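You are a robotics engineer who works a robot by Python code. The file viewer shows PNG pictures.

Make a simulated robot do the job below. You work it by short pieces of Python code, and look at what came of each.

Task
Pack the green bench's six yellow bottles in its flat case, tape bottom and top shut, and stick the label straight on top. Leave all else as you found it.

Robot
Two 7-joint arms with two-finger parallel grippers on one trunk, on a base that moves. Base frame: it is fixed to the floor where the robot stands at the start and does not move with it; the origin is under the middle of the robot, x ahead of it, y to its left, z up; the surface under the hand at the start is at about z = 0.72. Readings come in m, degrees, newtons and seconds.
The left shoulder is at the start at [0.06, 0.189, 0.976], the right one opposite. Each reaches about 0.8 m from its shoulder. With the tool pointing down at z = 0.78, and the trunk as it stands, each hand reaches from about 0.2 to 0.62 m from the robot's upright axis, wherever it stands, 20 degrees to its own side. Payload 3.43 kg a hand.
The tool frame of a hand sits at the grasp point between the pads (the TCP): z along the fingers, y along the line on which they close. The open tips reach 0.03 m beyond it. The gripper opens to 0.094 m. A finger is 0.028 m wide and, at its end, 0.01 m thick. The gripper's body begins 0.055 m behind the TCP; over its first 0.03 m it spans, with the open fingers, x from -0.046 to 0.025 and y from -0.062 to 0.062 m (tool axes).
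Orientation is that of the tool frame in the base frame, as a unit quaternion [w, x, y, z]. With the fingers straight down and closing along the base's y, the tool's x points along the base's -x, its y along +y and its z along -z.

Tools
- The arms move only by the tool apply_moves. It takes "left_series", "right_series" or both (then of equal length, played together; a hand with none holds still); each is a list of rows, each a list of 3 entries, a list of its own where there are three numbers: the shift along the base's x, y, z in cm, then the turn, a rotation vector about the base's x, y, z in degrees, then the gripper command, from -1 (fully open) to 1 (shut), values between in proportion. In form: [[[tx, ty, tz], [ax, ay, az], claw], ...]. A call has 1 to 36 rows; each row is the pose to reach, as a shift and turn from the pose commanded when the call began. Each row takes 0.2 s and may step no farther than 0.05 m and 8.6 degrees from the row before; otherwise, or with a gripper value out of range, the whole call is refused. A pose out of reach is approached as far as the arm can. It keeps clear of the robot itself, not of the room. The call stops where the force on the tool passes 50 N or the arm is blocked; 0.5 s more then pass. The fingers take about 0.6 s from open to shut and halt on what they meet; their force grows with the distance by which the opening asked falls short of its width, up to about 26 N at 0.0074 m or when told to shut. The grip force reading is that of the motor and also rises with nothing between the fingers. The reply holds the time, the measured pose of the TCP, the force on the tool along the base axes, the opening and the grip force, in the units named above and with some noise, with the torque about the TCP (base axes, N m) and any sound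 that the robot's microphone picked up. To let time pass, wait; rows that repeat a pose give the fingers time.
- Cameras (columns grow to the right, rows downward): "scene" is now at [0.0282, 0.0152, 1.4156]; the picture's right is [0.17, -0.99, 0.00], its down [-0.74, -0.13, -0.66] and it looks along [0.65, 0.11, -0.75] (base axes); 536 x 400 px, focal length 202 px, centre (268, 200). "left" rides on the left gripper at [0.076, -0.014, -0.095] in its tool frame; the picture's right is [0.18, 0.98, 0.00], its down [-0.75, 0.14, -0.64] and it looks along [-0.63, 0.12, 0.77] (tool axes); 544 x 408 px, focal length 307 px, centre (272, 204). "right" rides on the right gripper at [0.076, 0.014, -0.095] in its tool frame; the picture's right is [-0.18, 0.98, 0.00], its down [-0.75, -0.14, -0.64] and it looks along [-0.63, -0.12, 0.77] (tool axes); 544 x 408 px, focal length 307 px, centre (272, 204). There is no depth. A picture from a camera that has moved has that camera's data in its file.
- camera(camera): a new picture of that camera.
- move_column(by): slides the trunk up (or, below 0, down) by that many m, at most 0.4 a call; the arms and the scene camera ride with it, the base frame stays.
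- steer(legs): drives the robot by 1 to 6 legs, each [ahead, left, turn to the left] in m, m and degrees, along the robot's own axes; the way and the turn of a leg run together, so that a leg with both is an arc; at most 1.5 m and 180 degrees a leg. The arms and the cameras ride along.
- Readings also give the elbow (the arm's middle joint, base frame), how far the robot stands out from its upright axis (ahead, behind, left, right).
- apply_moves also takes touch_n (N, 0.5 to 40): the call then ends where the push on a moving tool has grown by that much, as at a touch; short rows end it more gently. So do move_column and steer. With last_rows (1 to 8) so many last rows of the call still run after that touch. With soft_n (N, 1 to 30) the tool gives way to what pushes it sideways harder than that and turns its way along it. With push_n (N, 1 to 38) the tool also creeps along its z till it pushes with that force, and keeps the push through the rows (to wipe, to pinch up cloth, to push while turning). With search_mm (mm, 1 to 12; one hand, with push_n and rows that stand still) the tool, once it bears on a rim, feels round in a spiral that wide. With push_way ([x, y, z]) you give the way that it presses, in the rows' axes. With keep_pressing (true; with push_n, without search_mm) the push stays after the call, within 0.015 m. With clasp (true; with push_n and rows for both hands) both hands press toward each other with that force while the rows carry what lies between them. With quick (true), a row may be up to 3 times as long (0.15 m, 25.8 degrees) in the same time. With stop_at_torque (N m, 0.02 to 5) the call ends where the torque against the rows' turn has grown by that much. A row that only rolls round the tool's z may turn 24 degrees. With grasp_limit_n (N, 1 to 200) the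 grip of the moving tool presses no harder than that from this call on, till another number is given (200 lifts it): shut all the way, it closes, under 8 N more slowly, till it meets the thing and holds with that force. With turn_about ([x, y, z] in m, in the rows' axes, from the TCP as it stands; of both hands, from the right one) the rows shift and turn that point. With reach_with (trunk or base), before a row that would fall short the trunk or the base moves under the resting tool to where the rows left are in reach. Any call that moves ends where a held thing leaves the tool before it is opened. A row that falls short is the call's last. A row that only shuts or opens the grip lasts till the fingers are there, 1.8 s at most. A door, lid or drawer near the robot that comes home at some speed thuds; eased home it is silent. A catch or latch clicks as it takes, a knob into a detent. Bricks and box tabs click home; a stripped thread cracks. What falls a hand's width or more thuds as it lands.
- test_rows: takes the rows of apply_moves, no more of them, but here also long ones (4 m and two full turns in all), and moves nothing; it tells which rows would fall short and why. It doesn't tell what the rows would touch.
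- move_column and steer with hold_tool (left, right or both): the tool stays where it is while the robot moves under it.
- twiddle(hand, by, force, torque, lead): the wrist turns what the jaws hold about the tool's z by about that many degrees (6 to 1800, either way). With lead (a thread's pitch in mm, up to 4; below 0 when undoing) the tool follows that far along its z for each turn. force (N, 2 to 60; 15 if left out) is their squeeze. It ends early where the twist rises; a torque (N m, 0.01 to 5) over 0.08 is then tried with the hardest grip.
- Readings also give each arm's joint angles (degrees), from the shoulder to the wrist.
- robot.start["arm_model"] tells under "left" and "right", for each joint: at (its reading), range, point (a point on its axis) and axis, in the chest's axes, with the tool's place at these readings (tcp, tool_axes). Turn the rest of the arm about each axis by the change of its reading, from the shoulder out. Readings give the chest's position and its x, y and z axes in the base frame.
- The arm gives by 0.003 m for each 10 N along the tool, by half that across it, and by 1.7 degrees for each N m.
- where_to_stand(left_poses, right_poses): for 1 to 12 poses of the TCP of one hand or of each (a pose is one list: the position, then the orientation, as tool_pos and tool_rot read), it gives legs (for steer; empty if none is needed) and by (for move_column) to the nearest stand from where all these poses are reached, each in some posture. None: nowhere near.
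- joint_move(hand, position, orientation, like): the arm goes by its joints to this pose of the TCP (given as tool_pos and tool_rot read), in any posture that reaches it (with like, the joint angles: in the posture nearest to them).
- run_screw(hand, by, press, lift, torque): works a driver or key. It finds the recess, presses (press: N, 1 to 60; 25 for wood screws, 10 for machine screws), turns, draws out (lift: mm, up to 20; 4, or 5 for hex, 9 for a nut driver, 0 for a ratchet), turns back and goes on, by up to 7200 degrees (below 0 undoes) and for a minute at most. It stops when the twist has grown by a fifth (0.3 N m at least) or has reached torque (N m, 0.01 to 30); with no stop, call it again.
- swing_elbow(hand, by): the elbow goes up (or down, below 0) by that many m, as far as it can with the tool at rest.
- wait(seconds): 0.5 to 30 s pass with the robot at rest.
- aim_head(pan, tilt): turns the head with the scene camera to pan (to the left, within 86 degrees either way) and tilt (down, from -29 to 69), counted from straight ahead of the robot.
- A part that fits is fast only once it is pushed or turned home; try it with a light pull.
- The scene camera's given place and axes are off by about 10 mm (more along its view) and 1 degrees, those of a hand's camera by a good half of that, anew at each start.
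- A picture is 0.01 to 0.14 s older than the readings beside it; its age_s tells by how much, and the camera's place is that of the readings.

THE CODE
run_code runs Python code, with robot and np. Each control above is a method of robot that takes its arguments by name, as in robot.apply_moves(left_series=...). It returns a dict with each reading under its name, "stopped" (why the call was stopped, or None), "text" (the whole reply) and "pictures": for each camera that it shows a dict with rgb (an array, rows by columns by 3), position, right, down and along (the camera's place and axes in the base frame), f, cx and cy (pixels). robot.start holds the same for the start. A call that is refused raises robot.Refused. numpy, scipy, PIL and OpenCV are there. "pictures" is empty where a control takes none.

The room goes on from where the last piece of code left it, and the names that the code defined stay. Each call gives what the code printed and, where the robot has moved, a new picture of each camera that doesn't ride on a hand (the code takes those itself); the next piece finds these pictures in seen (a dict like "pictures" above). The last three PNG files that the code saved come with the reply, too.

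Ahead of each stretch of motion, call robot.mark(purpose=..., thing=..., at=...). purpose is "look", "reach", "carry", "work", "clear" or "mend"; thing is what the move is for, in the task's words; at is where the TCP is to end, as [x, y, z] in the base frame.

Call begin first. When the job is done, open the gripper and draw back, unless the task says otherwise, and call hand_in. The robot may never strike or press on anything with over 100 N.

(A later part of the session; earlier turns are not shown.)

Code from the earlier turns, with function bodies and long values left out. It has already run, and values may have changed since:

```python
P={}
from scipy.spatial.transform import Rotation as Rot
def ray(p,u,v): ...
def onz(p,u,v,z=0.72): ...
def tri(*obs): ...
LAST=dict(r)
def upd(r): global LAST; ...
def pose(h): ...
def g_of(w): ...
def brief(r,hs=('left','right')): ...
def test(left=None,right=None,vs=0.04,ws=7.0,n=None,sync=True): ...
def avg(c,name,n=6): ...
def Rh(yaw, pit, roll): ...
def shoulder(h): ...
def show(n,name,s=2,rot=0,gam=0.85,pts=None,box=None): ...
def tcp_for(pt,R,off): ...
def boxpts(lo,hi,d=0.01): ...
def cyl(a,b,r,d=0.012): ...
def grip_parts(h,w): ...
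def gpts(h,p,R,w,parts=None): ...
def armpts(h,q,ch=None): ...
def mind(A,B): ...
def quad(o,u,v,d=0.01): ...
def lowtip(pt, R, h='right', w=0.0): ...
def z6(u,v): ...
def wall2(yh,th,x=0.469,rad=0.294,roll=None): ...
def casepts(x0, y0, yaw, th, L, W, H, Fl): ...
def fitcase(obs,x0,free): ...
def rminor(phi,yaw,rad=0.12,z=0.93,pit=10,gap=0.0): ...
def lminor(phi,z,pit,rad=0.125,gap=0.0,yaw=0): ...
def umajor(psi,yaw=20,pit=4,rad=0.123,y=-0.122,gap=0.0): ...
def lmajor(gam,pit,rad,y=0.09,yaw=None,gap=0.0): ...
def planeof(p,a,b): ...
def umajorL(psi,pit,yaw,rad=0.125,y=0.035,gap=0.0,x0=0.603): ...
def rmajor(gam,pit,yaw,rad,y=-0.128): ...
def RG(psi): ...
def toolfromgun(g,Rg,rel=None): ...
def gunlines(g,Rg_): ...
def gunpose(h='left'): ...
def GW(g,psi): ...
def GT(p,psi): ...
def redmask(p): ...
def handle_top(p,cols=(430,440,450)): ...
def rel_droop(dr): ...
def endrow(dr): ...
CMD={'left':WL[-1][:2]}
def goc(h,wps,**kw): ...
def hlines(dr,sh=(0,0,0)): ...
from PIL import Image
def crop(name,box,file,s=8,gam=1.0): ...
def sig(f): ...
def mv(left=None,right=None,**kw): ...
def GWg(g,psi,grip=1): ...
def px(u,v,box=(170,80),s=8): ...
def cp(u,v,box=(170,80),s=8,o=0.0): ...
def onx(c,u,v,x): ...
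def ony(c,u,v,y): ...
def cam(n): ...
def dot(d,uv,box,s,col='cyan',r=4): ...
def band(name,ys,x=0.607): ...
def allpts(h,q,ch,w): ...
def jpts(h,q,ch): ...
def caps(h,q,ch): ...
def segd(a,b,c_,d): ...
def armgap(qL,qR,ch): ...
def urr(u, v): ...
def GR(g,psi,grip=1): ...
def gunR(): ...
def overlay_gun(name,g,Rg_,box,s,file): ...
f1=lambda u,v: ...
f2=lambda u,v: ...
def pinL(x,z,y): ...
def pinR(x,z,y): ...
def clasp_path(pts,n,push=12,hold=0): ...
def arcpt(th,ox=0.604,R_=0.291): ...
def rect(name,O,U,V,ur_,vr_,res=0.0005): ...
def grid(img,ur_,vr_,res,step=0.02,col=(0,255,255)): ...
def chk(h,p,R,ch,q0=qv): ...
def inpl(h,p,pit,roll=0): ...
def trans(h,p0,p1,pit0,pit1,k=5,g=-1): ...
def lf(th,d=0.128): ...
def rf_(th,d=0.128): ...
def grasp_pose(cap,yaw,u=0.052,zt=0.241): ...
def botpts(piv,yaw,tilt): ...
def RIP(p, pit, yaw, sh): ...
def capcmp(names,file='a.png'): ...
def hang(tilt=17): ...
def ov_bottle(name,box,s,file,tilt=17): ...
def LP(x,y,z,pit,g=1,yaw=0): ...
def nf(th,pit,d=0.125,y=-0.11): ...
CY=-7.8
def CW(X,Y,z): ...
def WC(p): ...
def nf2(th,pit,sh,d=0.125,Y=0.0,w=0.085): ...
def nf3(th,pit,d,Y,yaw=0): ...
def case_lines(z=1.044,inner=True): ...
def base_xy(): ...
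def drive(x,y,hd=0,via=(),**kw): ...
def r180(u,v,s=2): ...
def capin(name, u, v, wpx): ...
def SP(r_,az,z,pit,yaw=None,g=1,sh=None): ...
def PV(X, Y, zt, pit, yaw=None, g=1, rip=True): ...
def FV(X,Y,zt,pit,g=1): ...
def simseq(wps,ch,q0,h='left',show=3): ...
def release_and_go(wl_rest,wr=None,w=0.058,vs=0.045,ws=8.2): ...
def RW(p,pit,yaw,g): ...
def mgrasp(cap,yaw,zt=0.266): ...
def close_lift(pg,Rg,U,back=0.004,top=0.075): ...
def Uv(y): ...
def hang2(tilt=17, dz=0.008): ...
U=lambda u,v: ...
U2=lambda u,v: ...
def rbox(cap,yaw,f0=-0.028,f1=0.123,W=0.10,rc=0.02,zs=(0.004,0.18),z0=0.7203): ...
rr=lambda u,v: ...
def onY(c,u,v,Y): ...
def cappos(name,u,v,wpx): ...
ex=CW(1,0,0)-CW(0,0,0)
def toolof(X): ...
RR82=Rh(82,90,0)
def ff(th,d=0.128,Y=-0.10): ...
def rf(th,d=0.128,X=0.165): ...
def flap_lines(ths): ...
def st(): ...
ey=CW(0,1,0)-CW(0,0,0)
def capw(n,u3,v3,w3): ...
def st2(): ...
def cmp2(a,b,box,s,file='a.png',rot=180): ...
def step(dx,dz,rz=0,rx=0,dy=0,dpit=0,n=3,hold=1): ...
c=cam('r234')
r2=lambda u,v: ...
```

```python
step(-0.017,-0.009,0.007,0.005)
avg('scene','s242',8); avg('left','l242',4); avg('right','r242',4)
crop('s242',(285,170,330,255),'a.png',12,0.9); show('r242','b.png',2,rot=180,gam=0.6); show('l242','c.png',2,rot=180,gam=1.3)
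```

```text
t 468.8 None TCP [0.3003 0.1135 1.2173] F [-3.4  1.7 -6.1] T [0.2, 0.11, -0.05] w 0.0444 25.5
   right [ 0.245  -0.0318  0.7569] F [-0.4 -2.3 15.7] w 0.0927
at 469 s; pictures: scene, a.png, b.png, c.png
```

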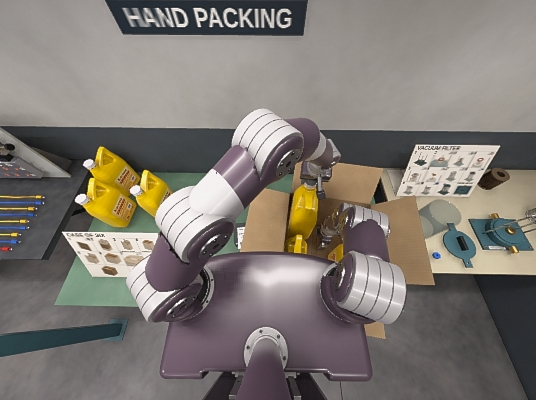

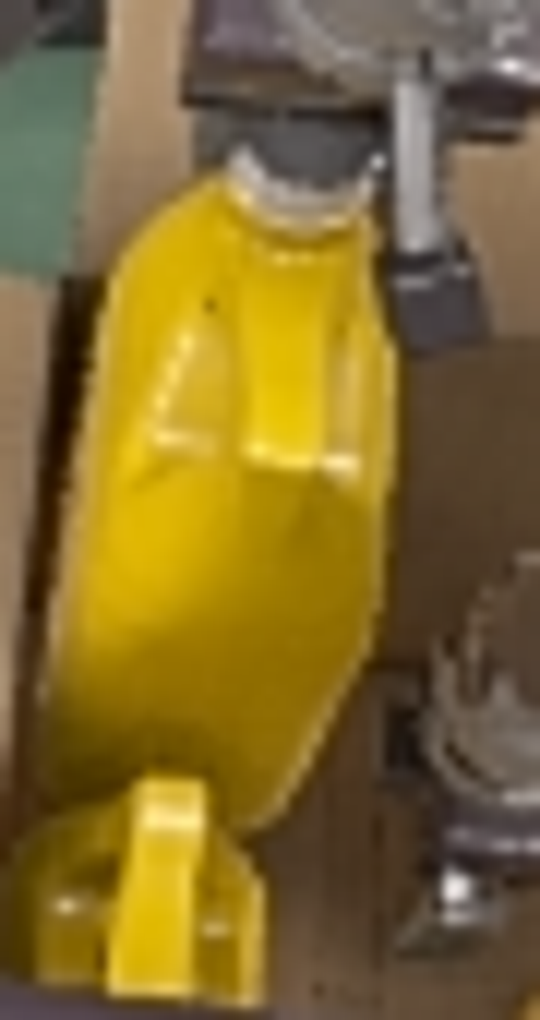

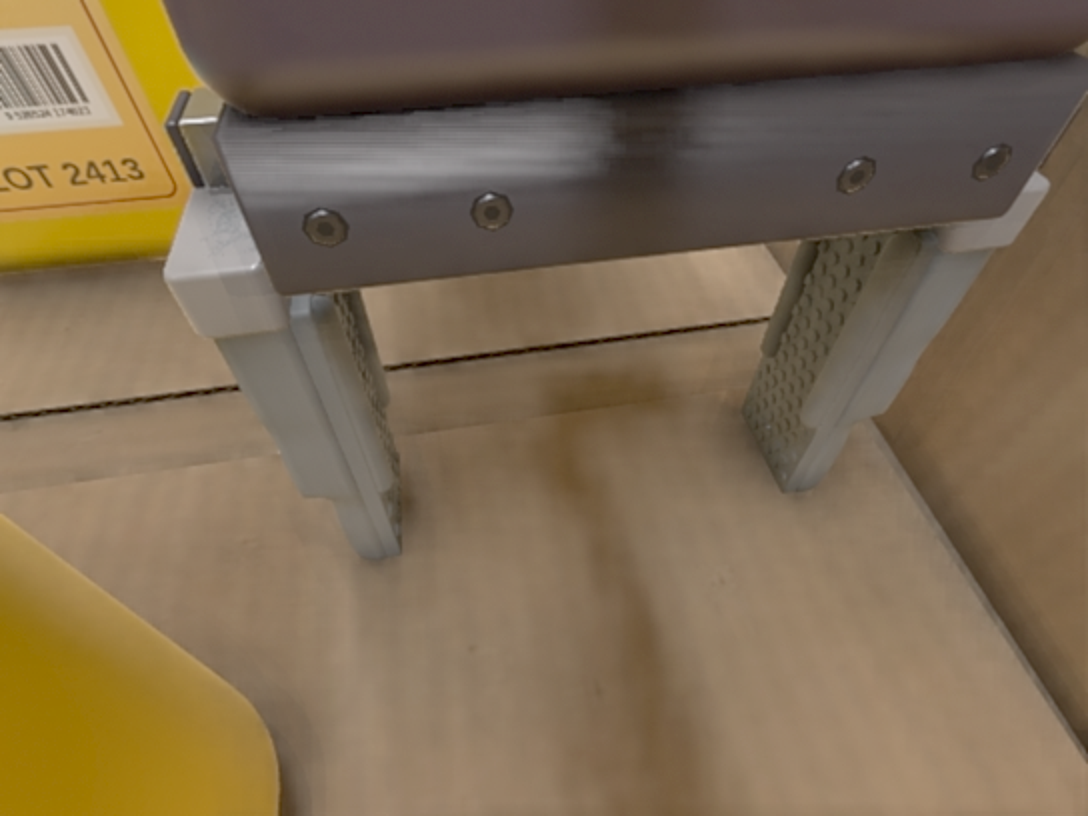

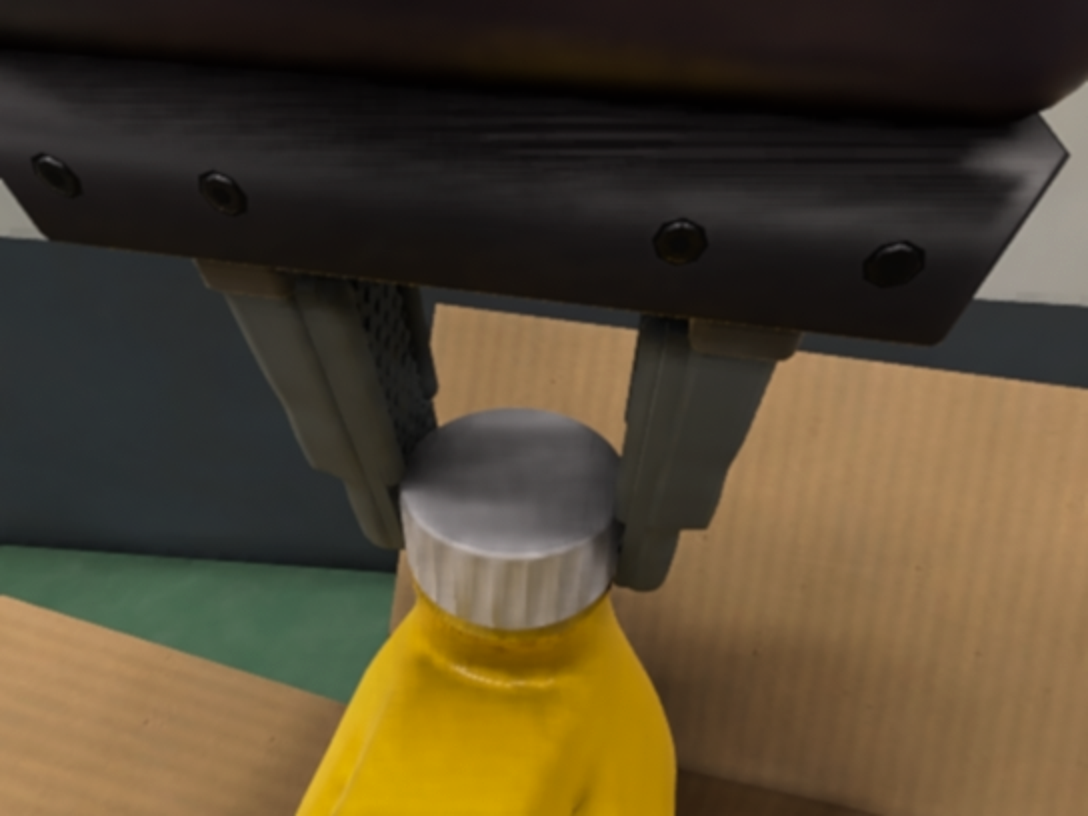

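```python
from scipy.ndimage import map_coordinates
def ridge(name,p0,p1,hw=2.5,n=40,t0=0.12,t1=0.88):
    im=P[name]['rgb'].astype(float); G=im[...,1]+im[...,0]
    p0=np.array(p0,float);p1=np.array(p1,float); d=p1-p0; nn=np.array([-d[1],d[0]])/np.linalg.norm(d)
    for it in range(2):
        pts=[]
        for t in np.linspace(t0,t1,n):
            s=np.linspace(-hw,hw,41); q=(p0+d*t)[None]+s[:,None]*nn
            v=map_coordinates(G,[q[:,1]-0.5,q[:,0]-0.5],order=3); v=v-np.linspace(v[:4].mean(),v[-4:].mean(),41)
            w=np.clip(-v,0,None)**2
            if w.sum()>0: pts.append((t,(w*s).sum()/w.sum()))
        pts=np.array(pts); k=np.polyfit(pts[:,0],pts[:,1],1); res=pts[:,1]-np.polyval(k,pts[:,0]); ok=abs(res)<2*res.std()+0.05; k=np.polyfit(pts[ok,0],pts[ok,1],1)
        p0,p1=p0+nn*k[1],p1+nn*(k[0]+k[1]); d=p1-p0; nn=np.array([-d[1],d[0]])/np.linalg.norm(d); hw=1.8
    return p0,p1,res[ok].std()
Mc=np.c_[ex,ey,[0,0,1]]
def planeN(name,p0,p1):
    c=cam(name); n=np.cross(ray(c,*p0),ray(c,*p1)); return Mc.T@(n/np.linalg.norm(n))
def labelpose(name,TL,TR,BR,BL):
    L={k:ridge(name,a,b) for k,(a,b) in dict(top=(TL,TR),right=(TR,BR),bot=(BL,BR),left=(TL,BL)).items()}
    N={k:planeN(name,v[0],v[1]) for k,v in L.items()}
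    h=np.cross(N['top'],N['bot']); h*=np.sign(h[0])/np.linalg.norm(h); v=np.cross(N['left'],N['right']); v*=np.sign(v[2])/np.linalg.norm(v)
    print(name,'res',[round(x[2],2) for x in L.values()],'along',h.round(3),'yaw %.1f pitch %.1f'%(np.degrees(np.arctan2(h[1],h[0])),np.degrees(np.arcsin(h[2]))),'up',v.round(3),'lean X %.1f Y %.1f'%tuple(np.degrees(v[:2])),'ortho %.1f'%np.degrees(h@v))
    return L
c4=lambda u,v:(420-u/4,300-v/4)
L=labelpose('r224',c4(660,212),c4(1029,168),c4(948,444),c4(651,487))
c5=lambda u,v:(420-u/5,300-v/5)
L=labelpose('r222',c5(820,264),c5(1285,203),c5(1184,555),c5(813,610))
r2=lambda u,v:(544-u/2.2,408-v/2.2)
L=labelpose('r234',r2(111,561),r2(345,535),r2(405,645),r2(228,673))
crop('r234',(310,80,544,200),'a.png',6,0.8); Image.open('a.png').rotate(180).save('a.png')
c=cam('s242'); U=lambda u,v:(285+u/12,170+v/12)
print('C cap',WC(onz(c,*U(300,160),1.195)).round(4),'handle root',WC(onz(c,*U(290,262),1.165)).round(4),'apex',WC(onz(c,*U(283,455),1.20)).round(4),'A apex',WC(onz(c,*U(170,800),1.02)).round(4),'A handle',WC(onz(c,*U(152,985),0.99)).round(4))
```

```text
r224 res [np.float64(0.2), np.float64(0.07), np.float64(0.71), np.float64(0.12)] along [ 0.995 -0.068  0.07 ] yaw -3.9 pitch 4.0 up [-0.02   0.007  1.   ] lean X -1.1 Y 0.4 ortho 2.9
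r222 res [np.float64(0.19), np.float64(0.07), np.float64(0.38), np.float64(0.1)] along [ 0.999 -0.034  0.042] yaw -2.0 pitch 2.4 up [-0.03   0.002  1.   ] lean X -1.7 Y 0.1 ortho 0.7
r234 res [np.float64(0.2), np.float64(0.08), np.float64(1.15), np.float64(0.04)] along [ 0.997  0.027 -0.072] yaw 1.6 pitch -4.1 up [-0.001  0.002  1.   ] lean X -0.1 Y 0.1 ortho -4.2
C cap [0.2943 0.1153 1.195 ] handle root [0.2754 0.1122 1.165 ] apex [0.1884 0.1163 1.2   ] A apex [0.1424 0.1214 1.02  ] A handle [0.0856 0.1196 0.99  ]
at 469 s; pictures: a.png
```

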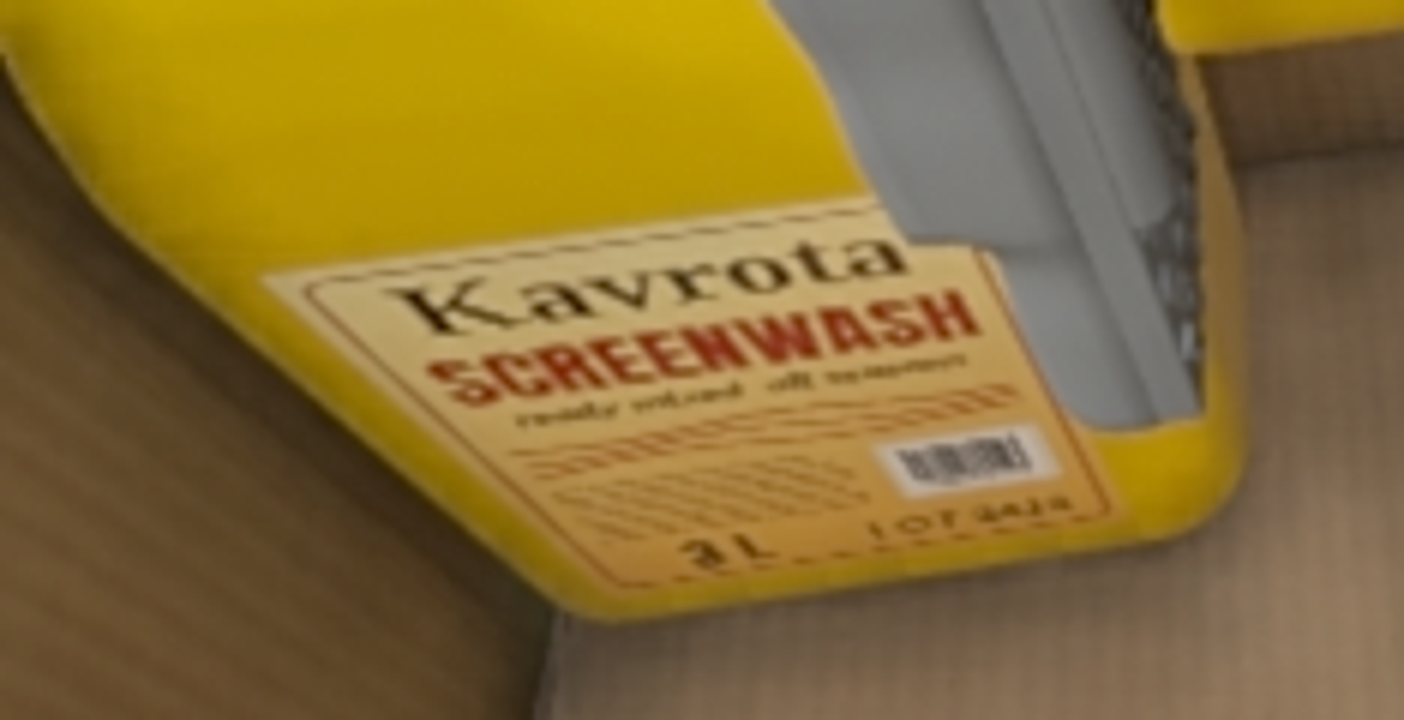

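```python
ct=capin('l242',511,482,222); print(ct)
pc,Rc=CMD['left']; pr,Rr_=CMD['right']
shR=shoulder('right'); park=SP(0.38,-58,1.31,87,sh=shR,g=-1); park=(park[0],RIP(park[0],87,40,shR),-1)
wr=[(CW(0.245,-0.036,0.95),RR82,-1),(CW(0.24,-0.05,1.14),RR82,-1),(CW(0.20,-0.14,1.25),Rh(65,90,0),-1),park]
wl=[(pc+ex*-0.0015+[0,0,0.001],Rc,1)]*4
r=test(left=wl,right=wr)
if 'every row' in r['text']:
    robot.mark(purpose='clear',thing='case (brace for the wedged bottle)',at=list(park[0].round(3)))
    r=mv(left=wl,right=wr,vs=0.038,quiet=True); st()
```

```text
[0.0028 0.0003 0.012 ]
17 rows: every row is in reach
t 473.5 None TCP [0.3015 0.1119 1.2164] F [ -1.2   0.2 -15.5] T [0.25, -0.05, 0.13] w 0.0446 25.3
at 474 s; pictures: scene
```

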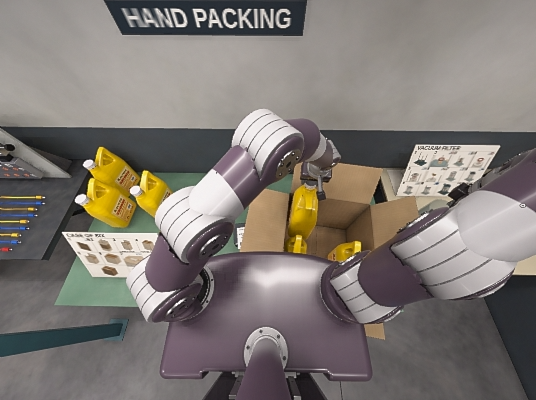

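```python
pc,Rc=CMD['left']
robot.mark(purpose='mend',thing='yellow bottle',at=list((pose('left')[0]+[0,0,-0.007]).round(3)))
r=mv(left=[(pc+[0,0,-0.007],Rc,1),(pc+[0,0,-0.007],Rc,g_of(0.057))],n=3,hold=5,quiet=True); st()
avg('left','l243',3); show('l243','c.png',2,rot=180)
```

```text
t 475.9 None TCP [0.2996 0.1116 1.2155] F [-0.6  0.3 -0.4] T [-0.02, 0.02, 0.0] w 0.0574 0.0
at 476 s; pictures: scene, c.png
```

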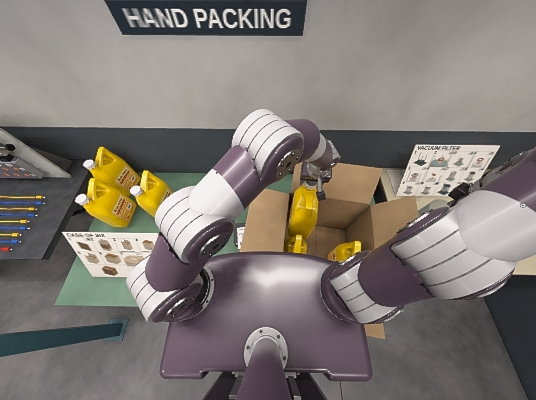

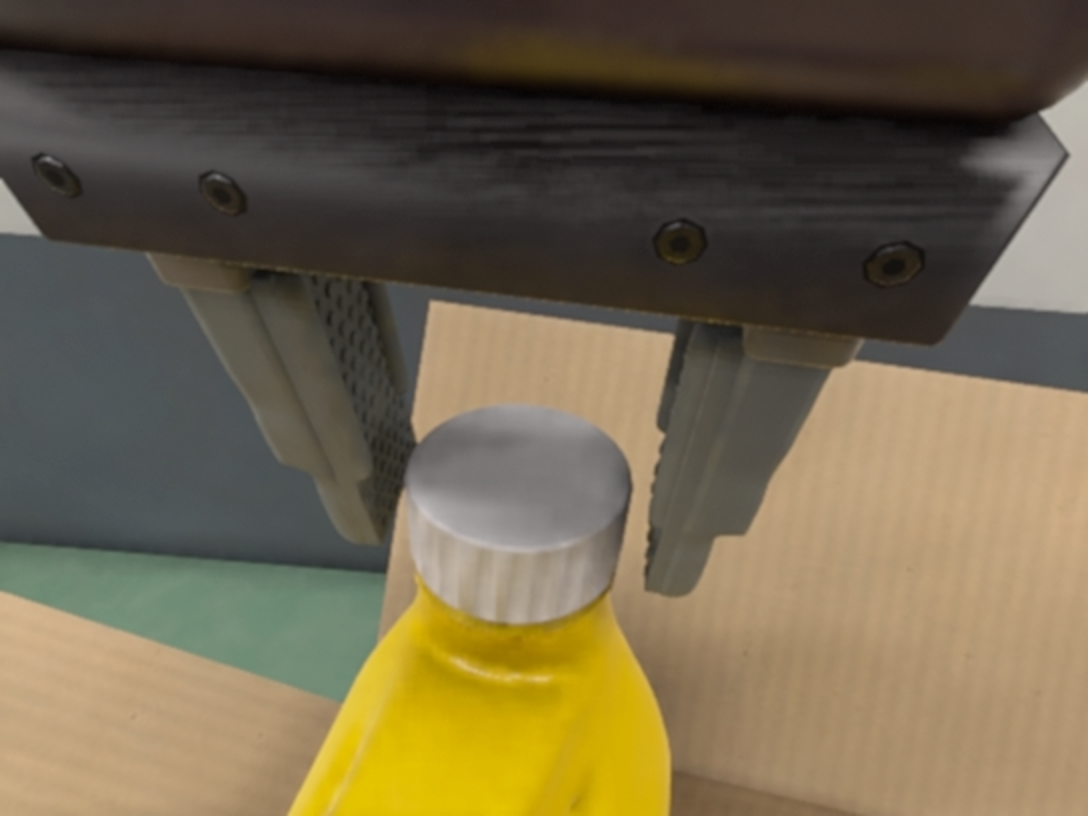

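```python
ct=capin('l243',519,477,225); print(ct)
CMD.pop('left',None); pL,RL=pose('left')
pc=pL+RL.apply([ct[0]+0.0005,ct[1],ct[2]-0.0045])
r=mv(left=[(pc,RL,g_of(0.057))],n=2,hold=1,quiet=True)
r=mv(left=[(pc,RL,1)],n=2,hold=3,quiet=True); st()
avg('left','l244',2); capcmp(['l230','l236','l244'],'b.png')
```

```text
[ 0.0032 -0.0017  0.01  ]
t 478.1 None TCP [0.2973 0.1101 1.2079] F [-0.6 -0.3 -0.7] T [-0.02, -0.07, 0.05] w 0.0445 26.6
at 478 s; pictures: scene, b.png
```

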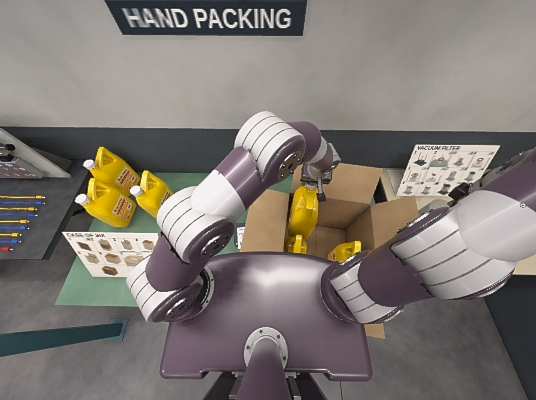

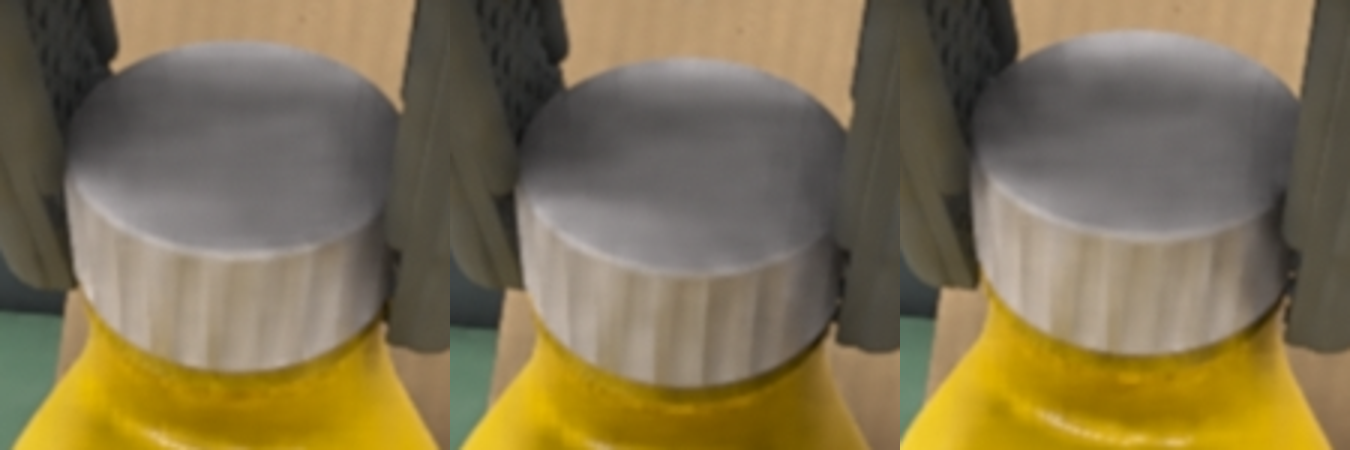

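```python
pc,Rc=CMD['left']
robot.mark(purpose='mend',thing='yellow bottle',at=list((pc+[0,0,0.03]).round(3)))
r=mv(left=[(pc+[0,0,0.007],Rc,1)],n=2,hold=1,quiet=True); st()
r=upd(robot.apply_moves(left_series=[[[0,0,0],[0,0,0],1]]*4,push_n=20,push_way=[0,0,1])); CMD.pop('left',None); st(); print(r['text'].split('head pan')[1])
```

```text
t 478.8 None TCP [0.2973 0.1103 1.208 ] F [ -1.   -3.5 -14.9] T [-0.14, -0.11, 0.02] w 0.0442 25.6
t 479.8 None TCP [0.2986 0.1106 1.2098] F [ -2.   -1.8 -21.6] T [0.05, 0.04, 0.01] w 0.0442 26.7
, tilt: [0.1, 62.1]
stops so far: 1, the hardest at 66 N
at 480 s; pictures: scene
```

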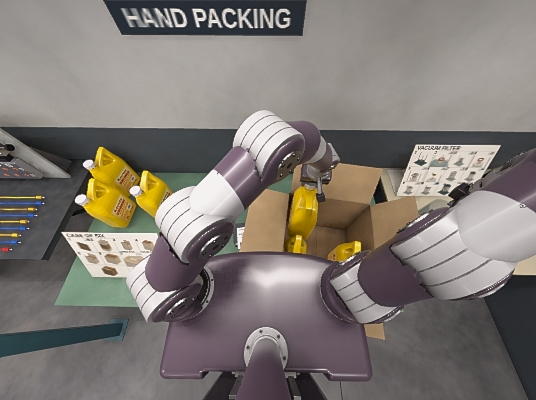

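```python
BETA=0.0
def wig(betas,pull=34,H=0.278,step=1.5,hold=1):
    global BETA
    seq=[]; b=BETA
    for t in betas:
        n=max(2,int(np.ceil(abs(t-b)/step))); seq+=list(np.linspace(b,t,n+1)[1:]); b=t
    seq+=[b]*hold
    f=lambda x: -ey*H*np.sin(np.radians(x))+np.array([0,0,H*np.cos(np.radians(x))])
    rows=[[list(100*(f(x)-f(BETA))),list(ex*(x-BETA)),1] for x in seq]
    r=upd(robot.apply_moves(left_series=rows,push_n=pull,push_way=[0,0,1])); CMD.pop('left',None); BETA=b; st()
    for l in r['text'].split('stops so far')[1].split('\n')[1:]: print('  |',l)
    return r
pL,RL=pose('left'); r=mv(left=[(pL+[0,0,0.004],RL,1)],n=2,hold=0,quiet=True); st()
r=wig([7])
avg('left','l245',2); capcmp(['l244','l245'],'b.png'); avg('scene','s245',4); cmp2('s242','s245',(275,165,385,262),7,rot=0)
```

```text
t 480.4 None TCP [0.2987 0.1109 1.2099] F [ -3.2  -1.4 -31. ] T [-0.02, -0.02, -0.03] w 0.0442 26.2
t 481.9 None TCP [0.2992 0.0813 1.21  ] F [ -3.8   7.  -34.1] T [-0.17, 0.08, -0.07] w 0.0442 26.6
at 482 s; pictures: scene, b.png, a.png
```

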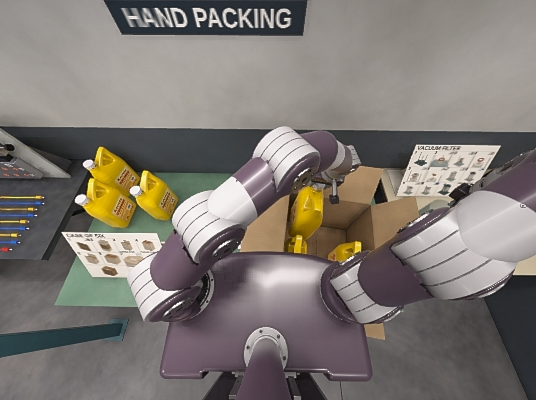

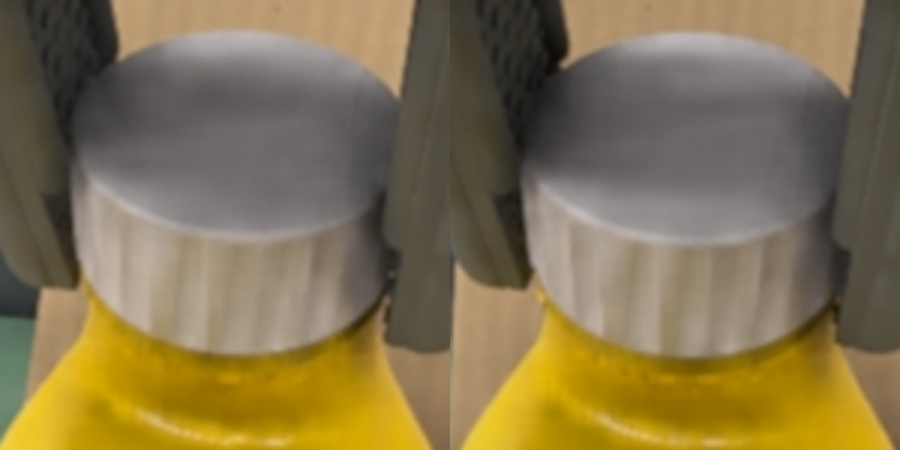

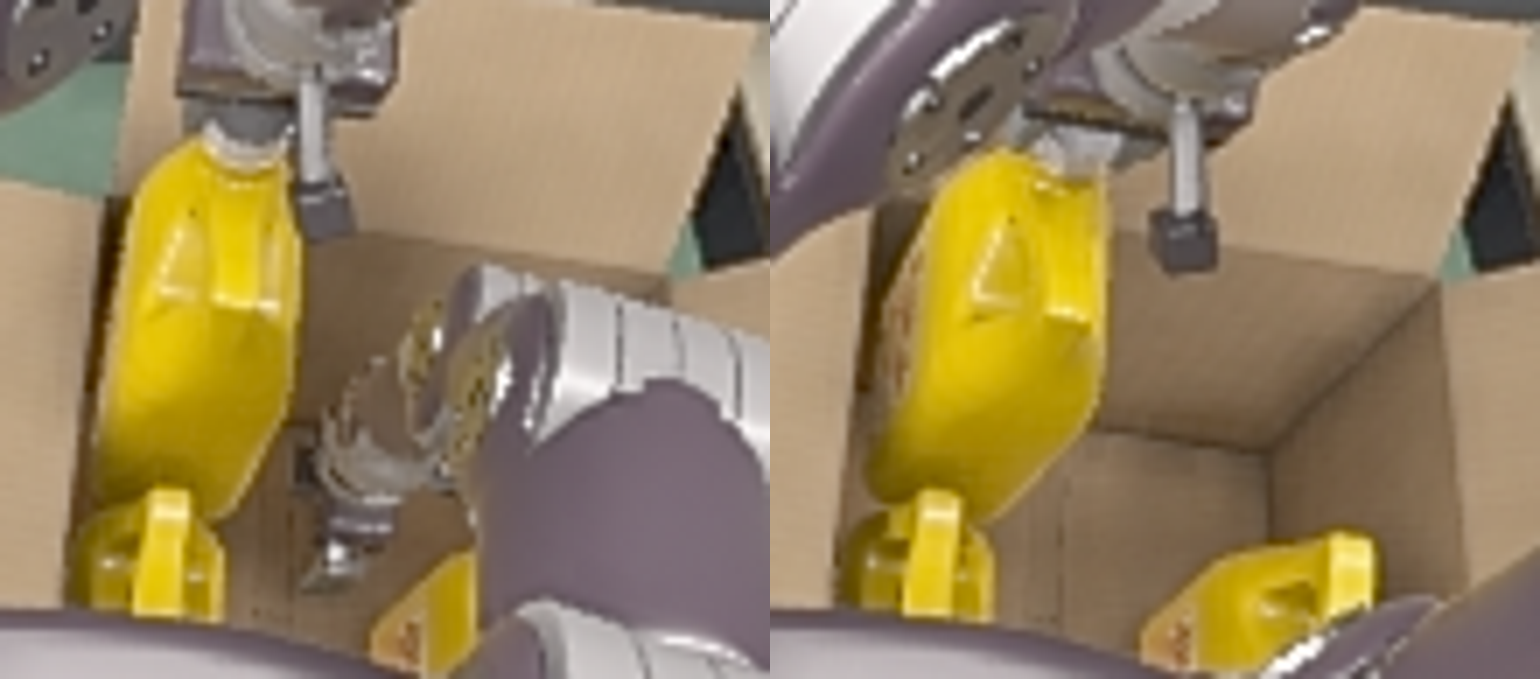

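```python
r=wig([-3,8,0],pull=35,step=2.0)
avg('left','l246',2); capcmp(['l244','l246'],'b.png')
```

```text
t 485.4 None TCP [0.2957 0.1104 1.217 ] F [ -5.3  -1.3 -29.4] T [0.1, 0.12, 0.01] w 0.0446 26.4
at 485 s; pictures: scene, b.png
```

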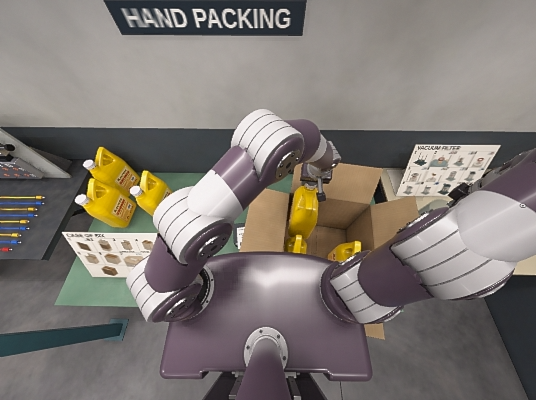

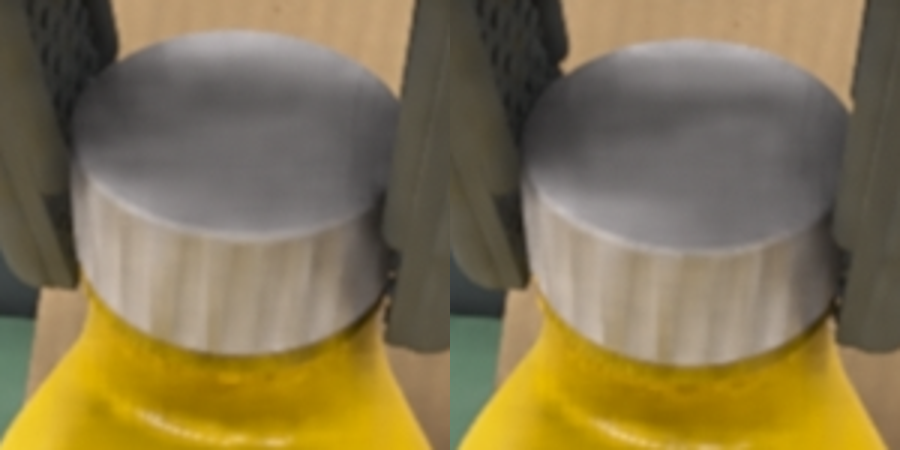

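```python
r=wig([9,-2,9,0],pull=35,step=2.0)
avg('left','l247',2); capcmp(['l244','l247'],'b.png')
```

```text
t 487.7 stopped in row 10 (left hand): the held thing left the tool; the commanded pose is now the measured one TCP [0.3004 0.0883 1.2667] F [ 1.1  1.3 -0.8] T [0.02, -0.01, 0.0] w 0.0 18.3
  | stopped in row 10 (left hand): the held thing left the tool; the commanded pose is now the measured one
at 488 s; pictures: scene, b.png
```

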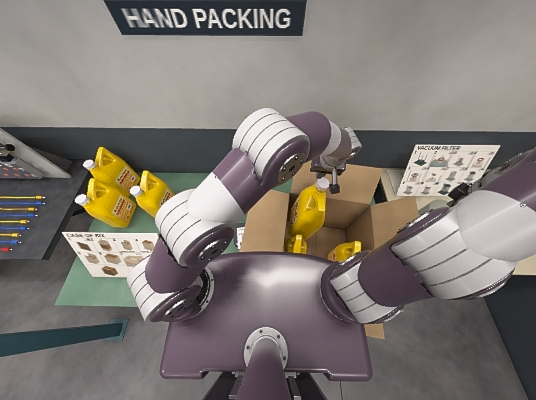

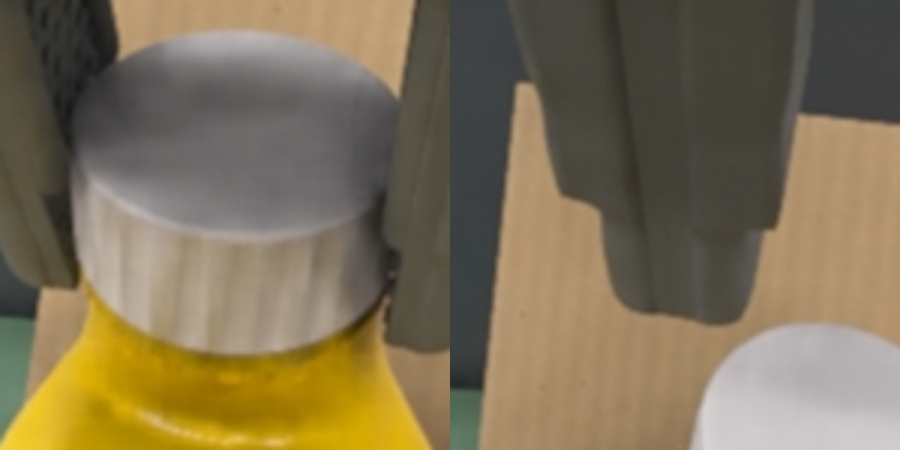

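```python
avg('left','l248',4); show('l248','c.png',2,rot=180); avg('scene','s248',4); cmp2('s245','s248',(275,165,385,262),7,rot=0); brief(LAST,['left'])
```

```text
t 487.7 stopped: stopped in row 10 (left hand): the held thing left the tool; the commanded pose is now the measured one
left pos [0.7114 0.0666 1.2667] z [ 0.295  0.021 -0.955] y [0.128 0.99  0.062] F [1.3, 1.1, -0.8] T [0.02, -0.01, 0.0] w 0.0 gf 18.3 q [-50.0, 42.5, 9.7, 77.1, -20.8, 42.2, 56.8]
  | left joints allow a turn about the tool's z of: [230.0, -110.0]
  | robot x, y, heading: [0.2776, 0.251, -0.3]
  | chest position: [0.2804, 0.2482, 1.42]
  | stops so far: 1, the hardest at 66 N
  | stopped in row 10 (left hand): the held thing left the tool; the commanded pose is now the measured one
at 488 s; pictures: c.png, a.png
```

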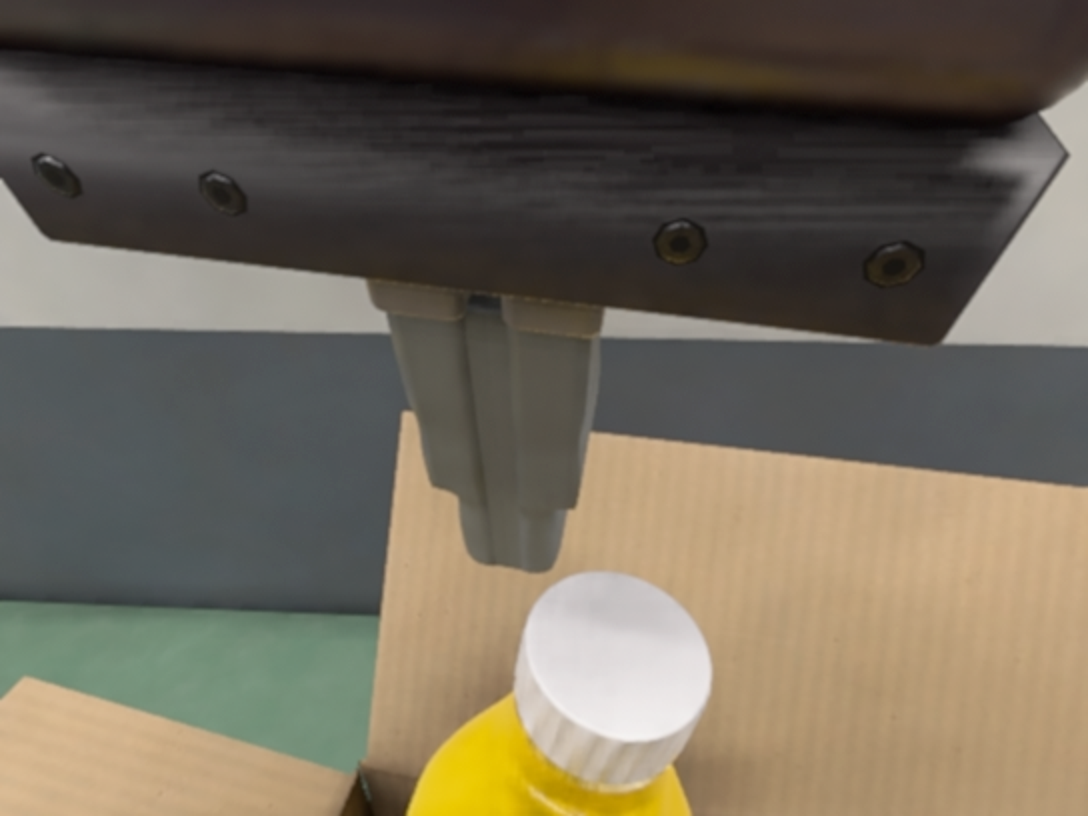

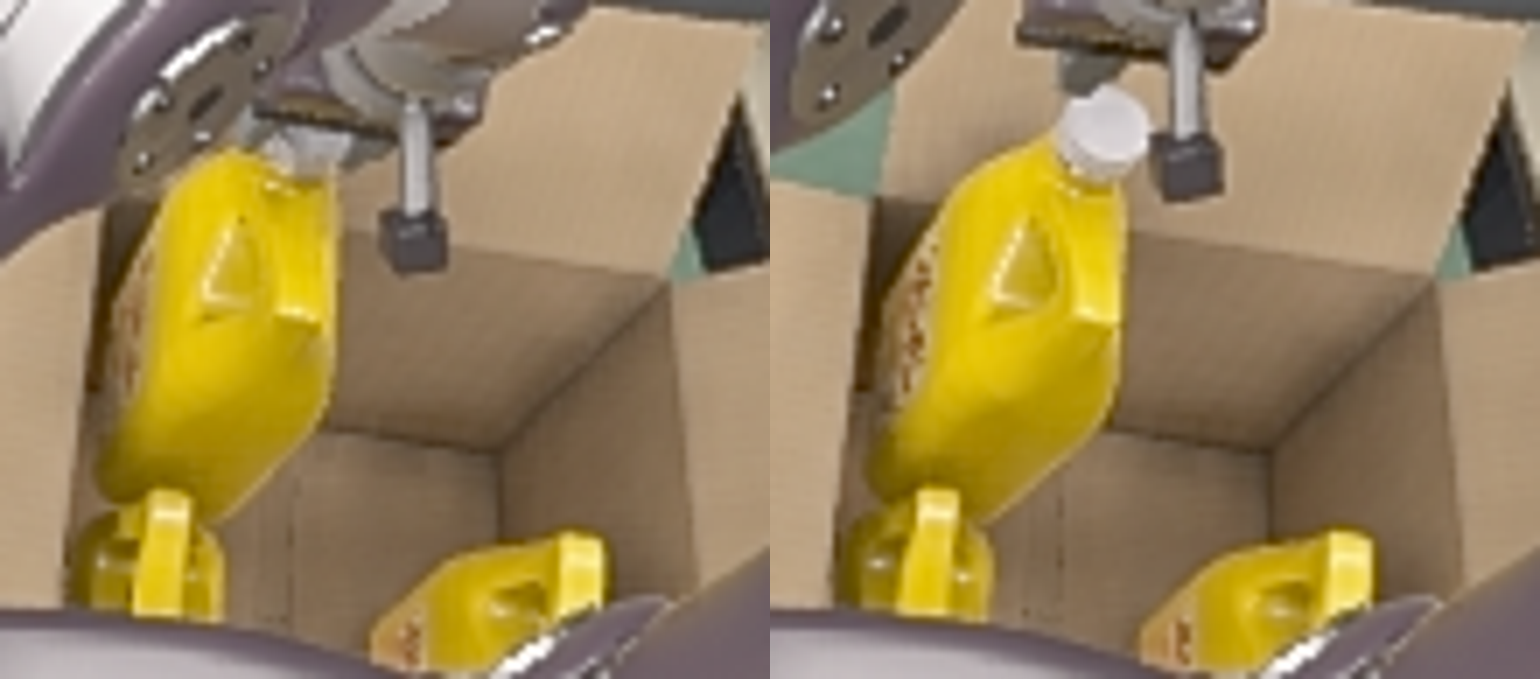

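```python
cw=cappos('l248',*r180(615,657),95.5); cc=WC(cw); print(cc)
s_=cam('s248'); X,res=tri((cam('l248'),*r180(615,657)),(s_,275+(1103-770)/7,165+124/7)); print(WC(X),res)
BETA=float(np.degrees(np.arcsin((0.1105-cc[1])/0.278))); print(BETA)
Rg=Rot.from_rotvec(np.radians(BETA)*ex)*Rh(CY,73,0)
pg=cw-Rg.apply([-0.0005,0,0.004])
pL,RL=pose('left'); CMD.pop('left',None)
wl=[((pL+pg)/2+[0,0,0.028],Rg,g_of(0.066)),(pg+Rg.apply([0,0,-0.04]),Rg,g_of(0.066)),(pg,Rg,g_of(0.066))]
r=test(left=wl)
```

```text
[0.2987 0.0656 1.2042]
[0.3075 0.0657 1.1919] [array([-0., -0.]), array([-0.,  0.])]
9.28458826794568
3 rows: every row is in reach
at 488 s; pictures: scene
```

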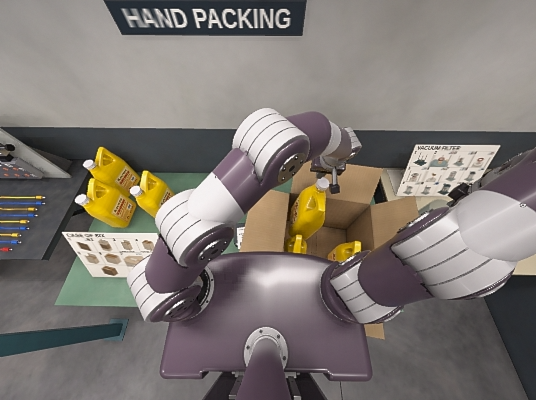

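```python
cw2=CW(0.2985,0.0656,1.2065); pg=cw2-Rg.apply([-0.0005,0,0.0045])
wl=[(pg+Rg.apply([0,0,-0.052]),Rg,g_of(0.066))]
robot.mark(purpose='mend',thing='yellow bottle',at=list(pg.round(3)))
r=mv(left=[(pL,RL,g_of(0.04))]+wl,n=3,hold=1,quiet=True)
r=mv(left=[(pg,Rg,g_of(0.064))],n=4,quiet=True); st()
avg('left','l249',3); show('l249','c.png',2,rot=180)
```

```text
t 491.0 None TCP [0.2946 0.0676 1.2124] F [0.2 0.4 0.1] T [-0.01, 0.0, 0.0] w 0.0637 0.1
at 491 s; pictures: scene, c.png
```

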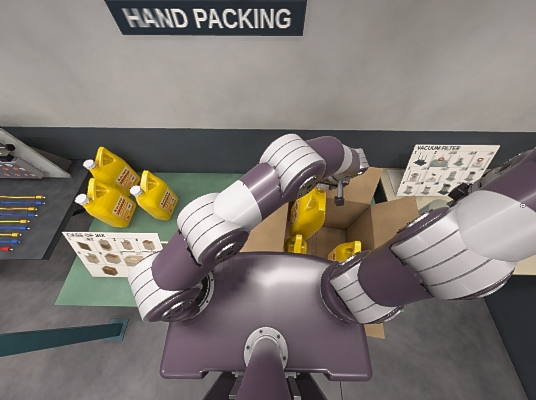

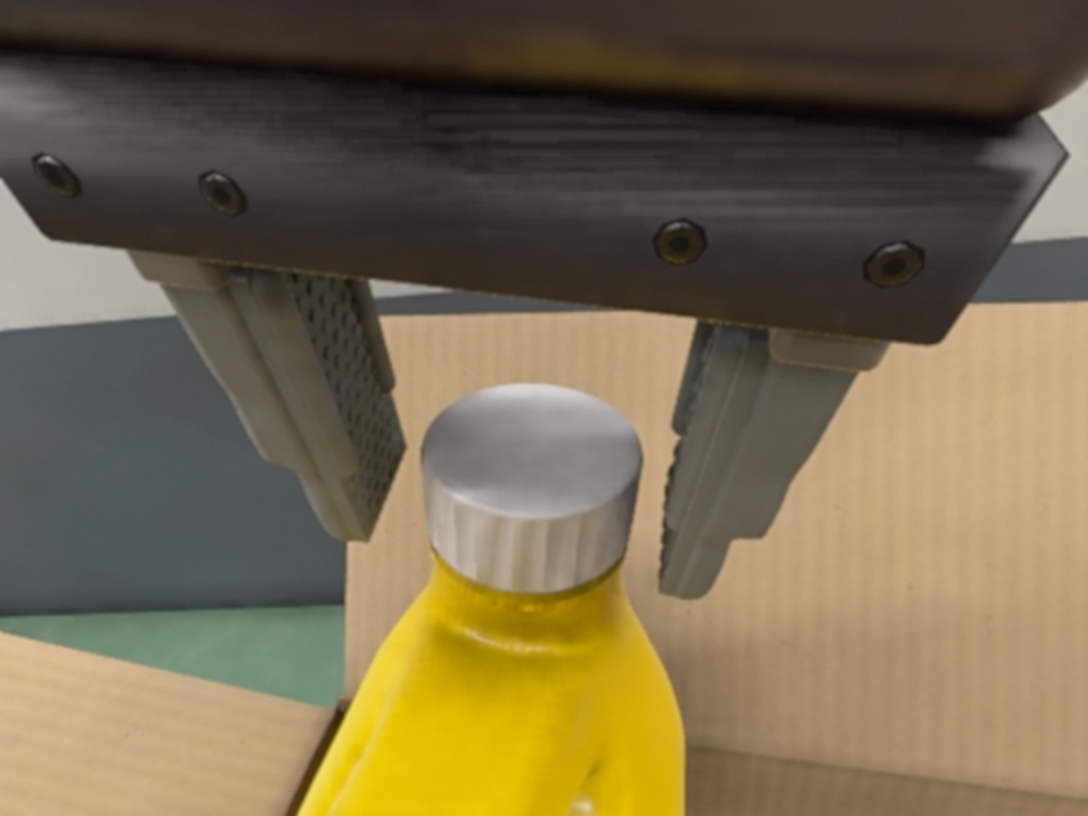

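```python
print(capin('l249',531,450,220),capin('l244',514.6,446,225))
pc=pose('left')[0]+Rg.apply([-0.001,-0.003,0.002]); CMD.pop('left',None)
r=mv(left=[(pc,Rg,g_of(0.056)),(pc,Rg,1)],n=3,hold=3,quiet=True); st()
r=mv(left=[(pc+[0,0,0.0145],Rg,1)],n=3,hold=1,quiet=True); st()
avg('left','l250',2); capcmp(['l244','l250'],'b.png')
```

```text
[-0.0035 -0.0033  0.009 ] [-0.0002  0.0398  0.0167]
t 492.2 None TCP [0.2968 0.0659 1.2115] F [-1.   2.8  3.6] T [-0.01, 0.02, 0.01] w 0.0445 25.4
t 493.4 None TCP [0.2968 0.0657 1.2116] F [ -3.4   0.  -30.2] T [-0.19, 0.03, 0.02] w 0.0445 26.1
at 493 s; pictures: scene, b.png
```

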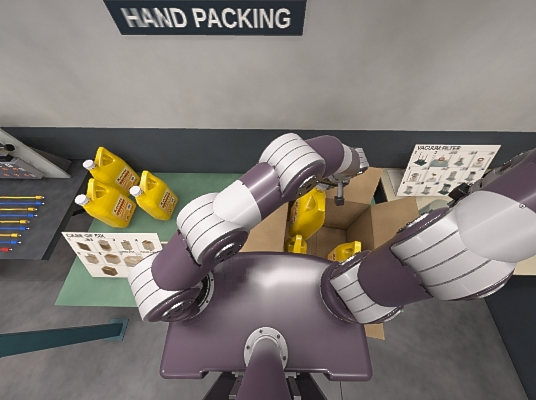

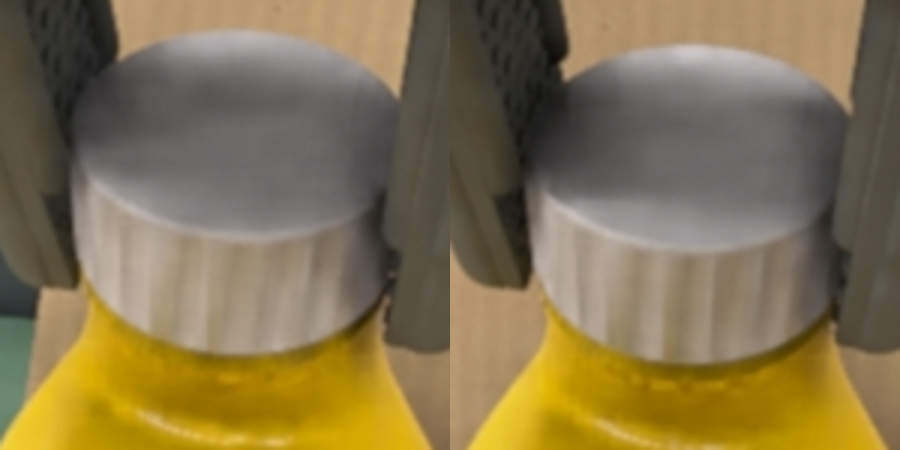

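```python
def wig2(t,dz=0.0,rate=0.008,H=0.278,step=2.0,hold=1,dx=0):
    global BETA
    n=max(2,int(np.ceil(abs(t-BETA)/step))); seq=list(np.linspace(BETA,t,n+1)[1:])
    f=lambda x: -ey*H*np.sin(np.radians(x))+np.array([0,0,H*np.cos(np.radians(x))])
    rows=[[list(100*(f(x)-f(BETA)+ex*dx*(i+1)/n+[0,0,dz*min(1,(i+1)/2)+rate*np.radians(abs(x-BETA))])),list(ex*(x-BETA)),1] for i,x in enumerate(seq)]
    rows+=[rows[-1]]*hold
    r=upd(robot.apply_moves(left_series=rows)); CMD.pop('left',None); BETA=t; st()
    p=WC(pose('left')[0]); print('   height along axis %.4f'%(np.hypot(p[2]-0.932,p[1]-0.1105)))
    return r
def autowig(ts,want=33):
    for t in ts:
        V=-LAST['left_ft_force'][2]; dz=float(np.clip((want-V)/2200*0.8,-0.002,0.003))
        r=wig2(t,dz)
        if r['stopped'] or r['left_gripper_width']<0.04: break
autowig([-2,9])
avg('left','l251',2); capcmp(['l250','l251'],'b.png')
```

```text
t 495.0 None TCP [0.2939 0.1193 1.2268] F [ -2.4  -1.5 -39.5] T [-0.04, 0.19, -0.04] w 0.0444 25.7
   height along axis 0.2949
t 496.7 None TCP [0.2965 0.0674 1.2242] F [ -6.    1.5 -28.4] T [-0.21, 0.29, 0.09] w 0.0444 25.7
   height along axis 0.2954
at 497 s; pictures: scene, b.png
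```

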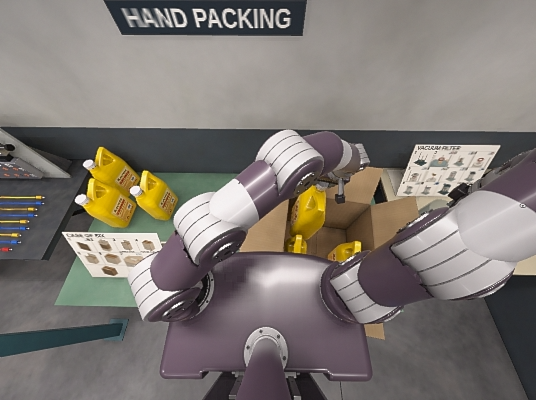

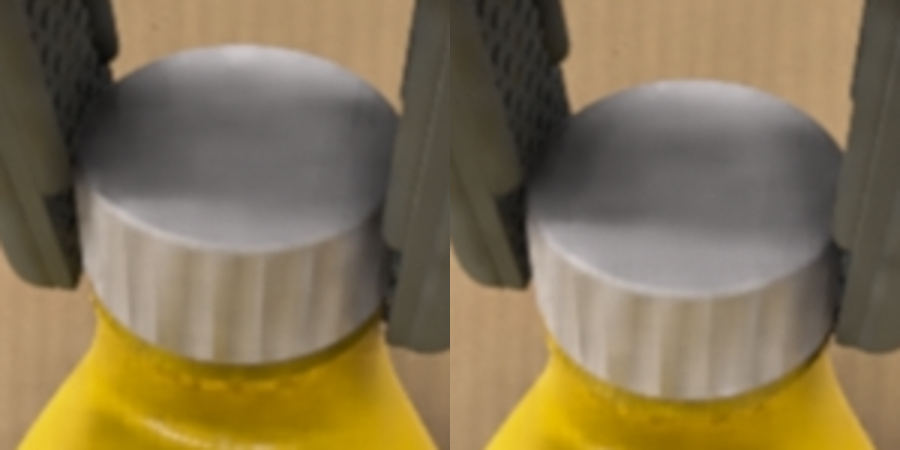

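```python
r=wig2(0,0.001,rate=0.004)
avg('left','l252',2); capcmp(['l250','l251','l252'],'b.png')
```

```text
t 498.1 None TCP [0.2947 0.1103 1.2281] F [ -4.7  -0.9 -32.2] T [-0.25, 0.17, -0.06] w 0.0444 26.0
   height along axis 0.2961
at 498 s; pictures: scene, b.png
```

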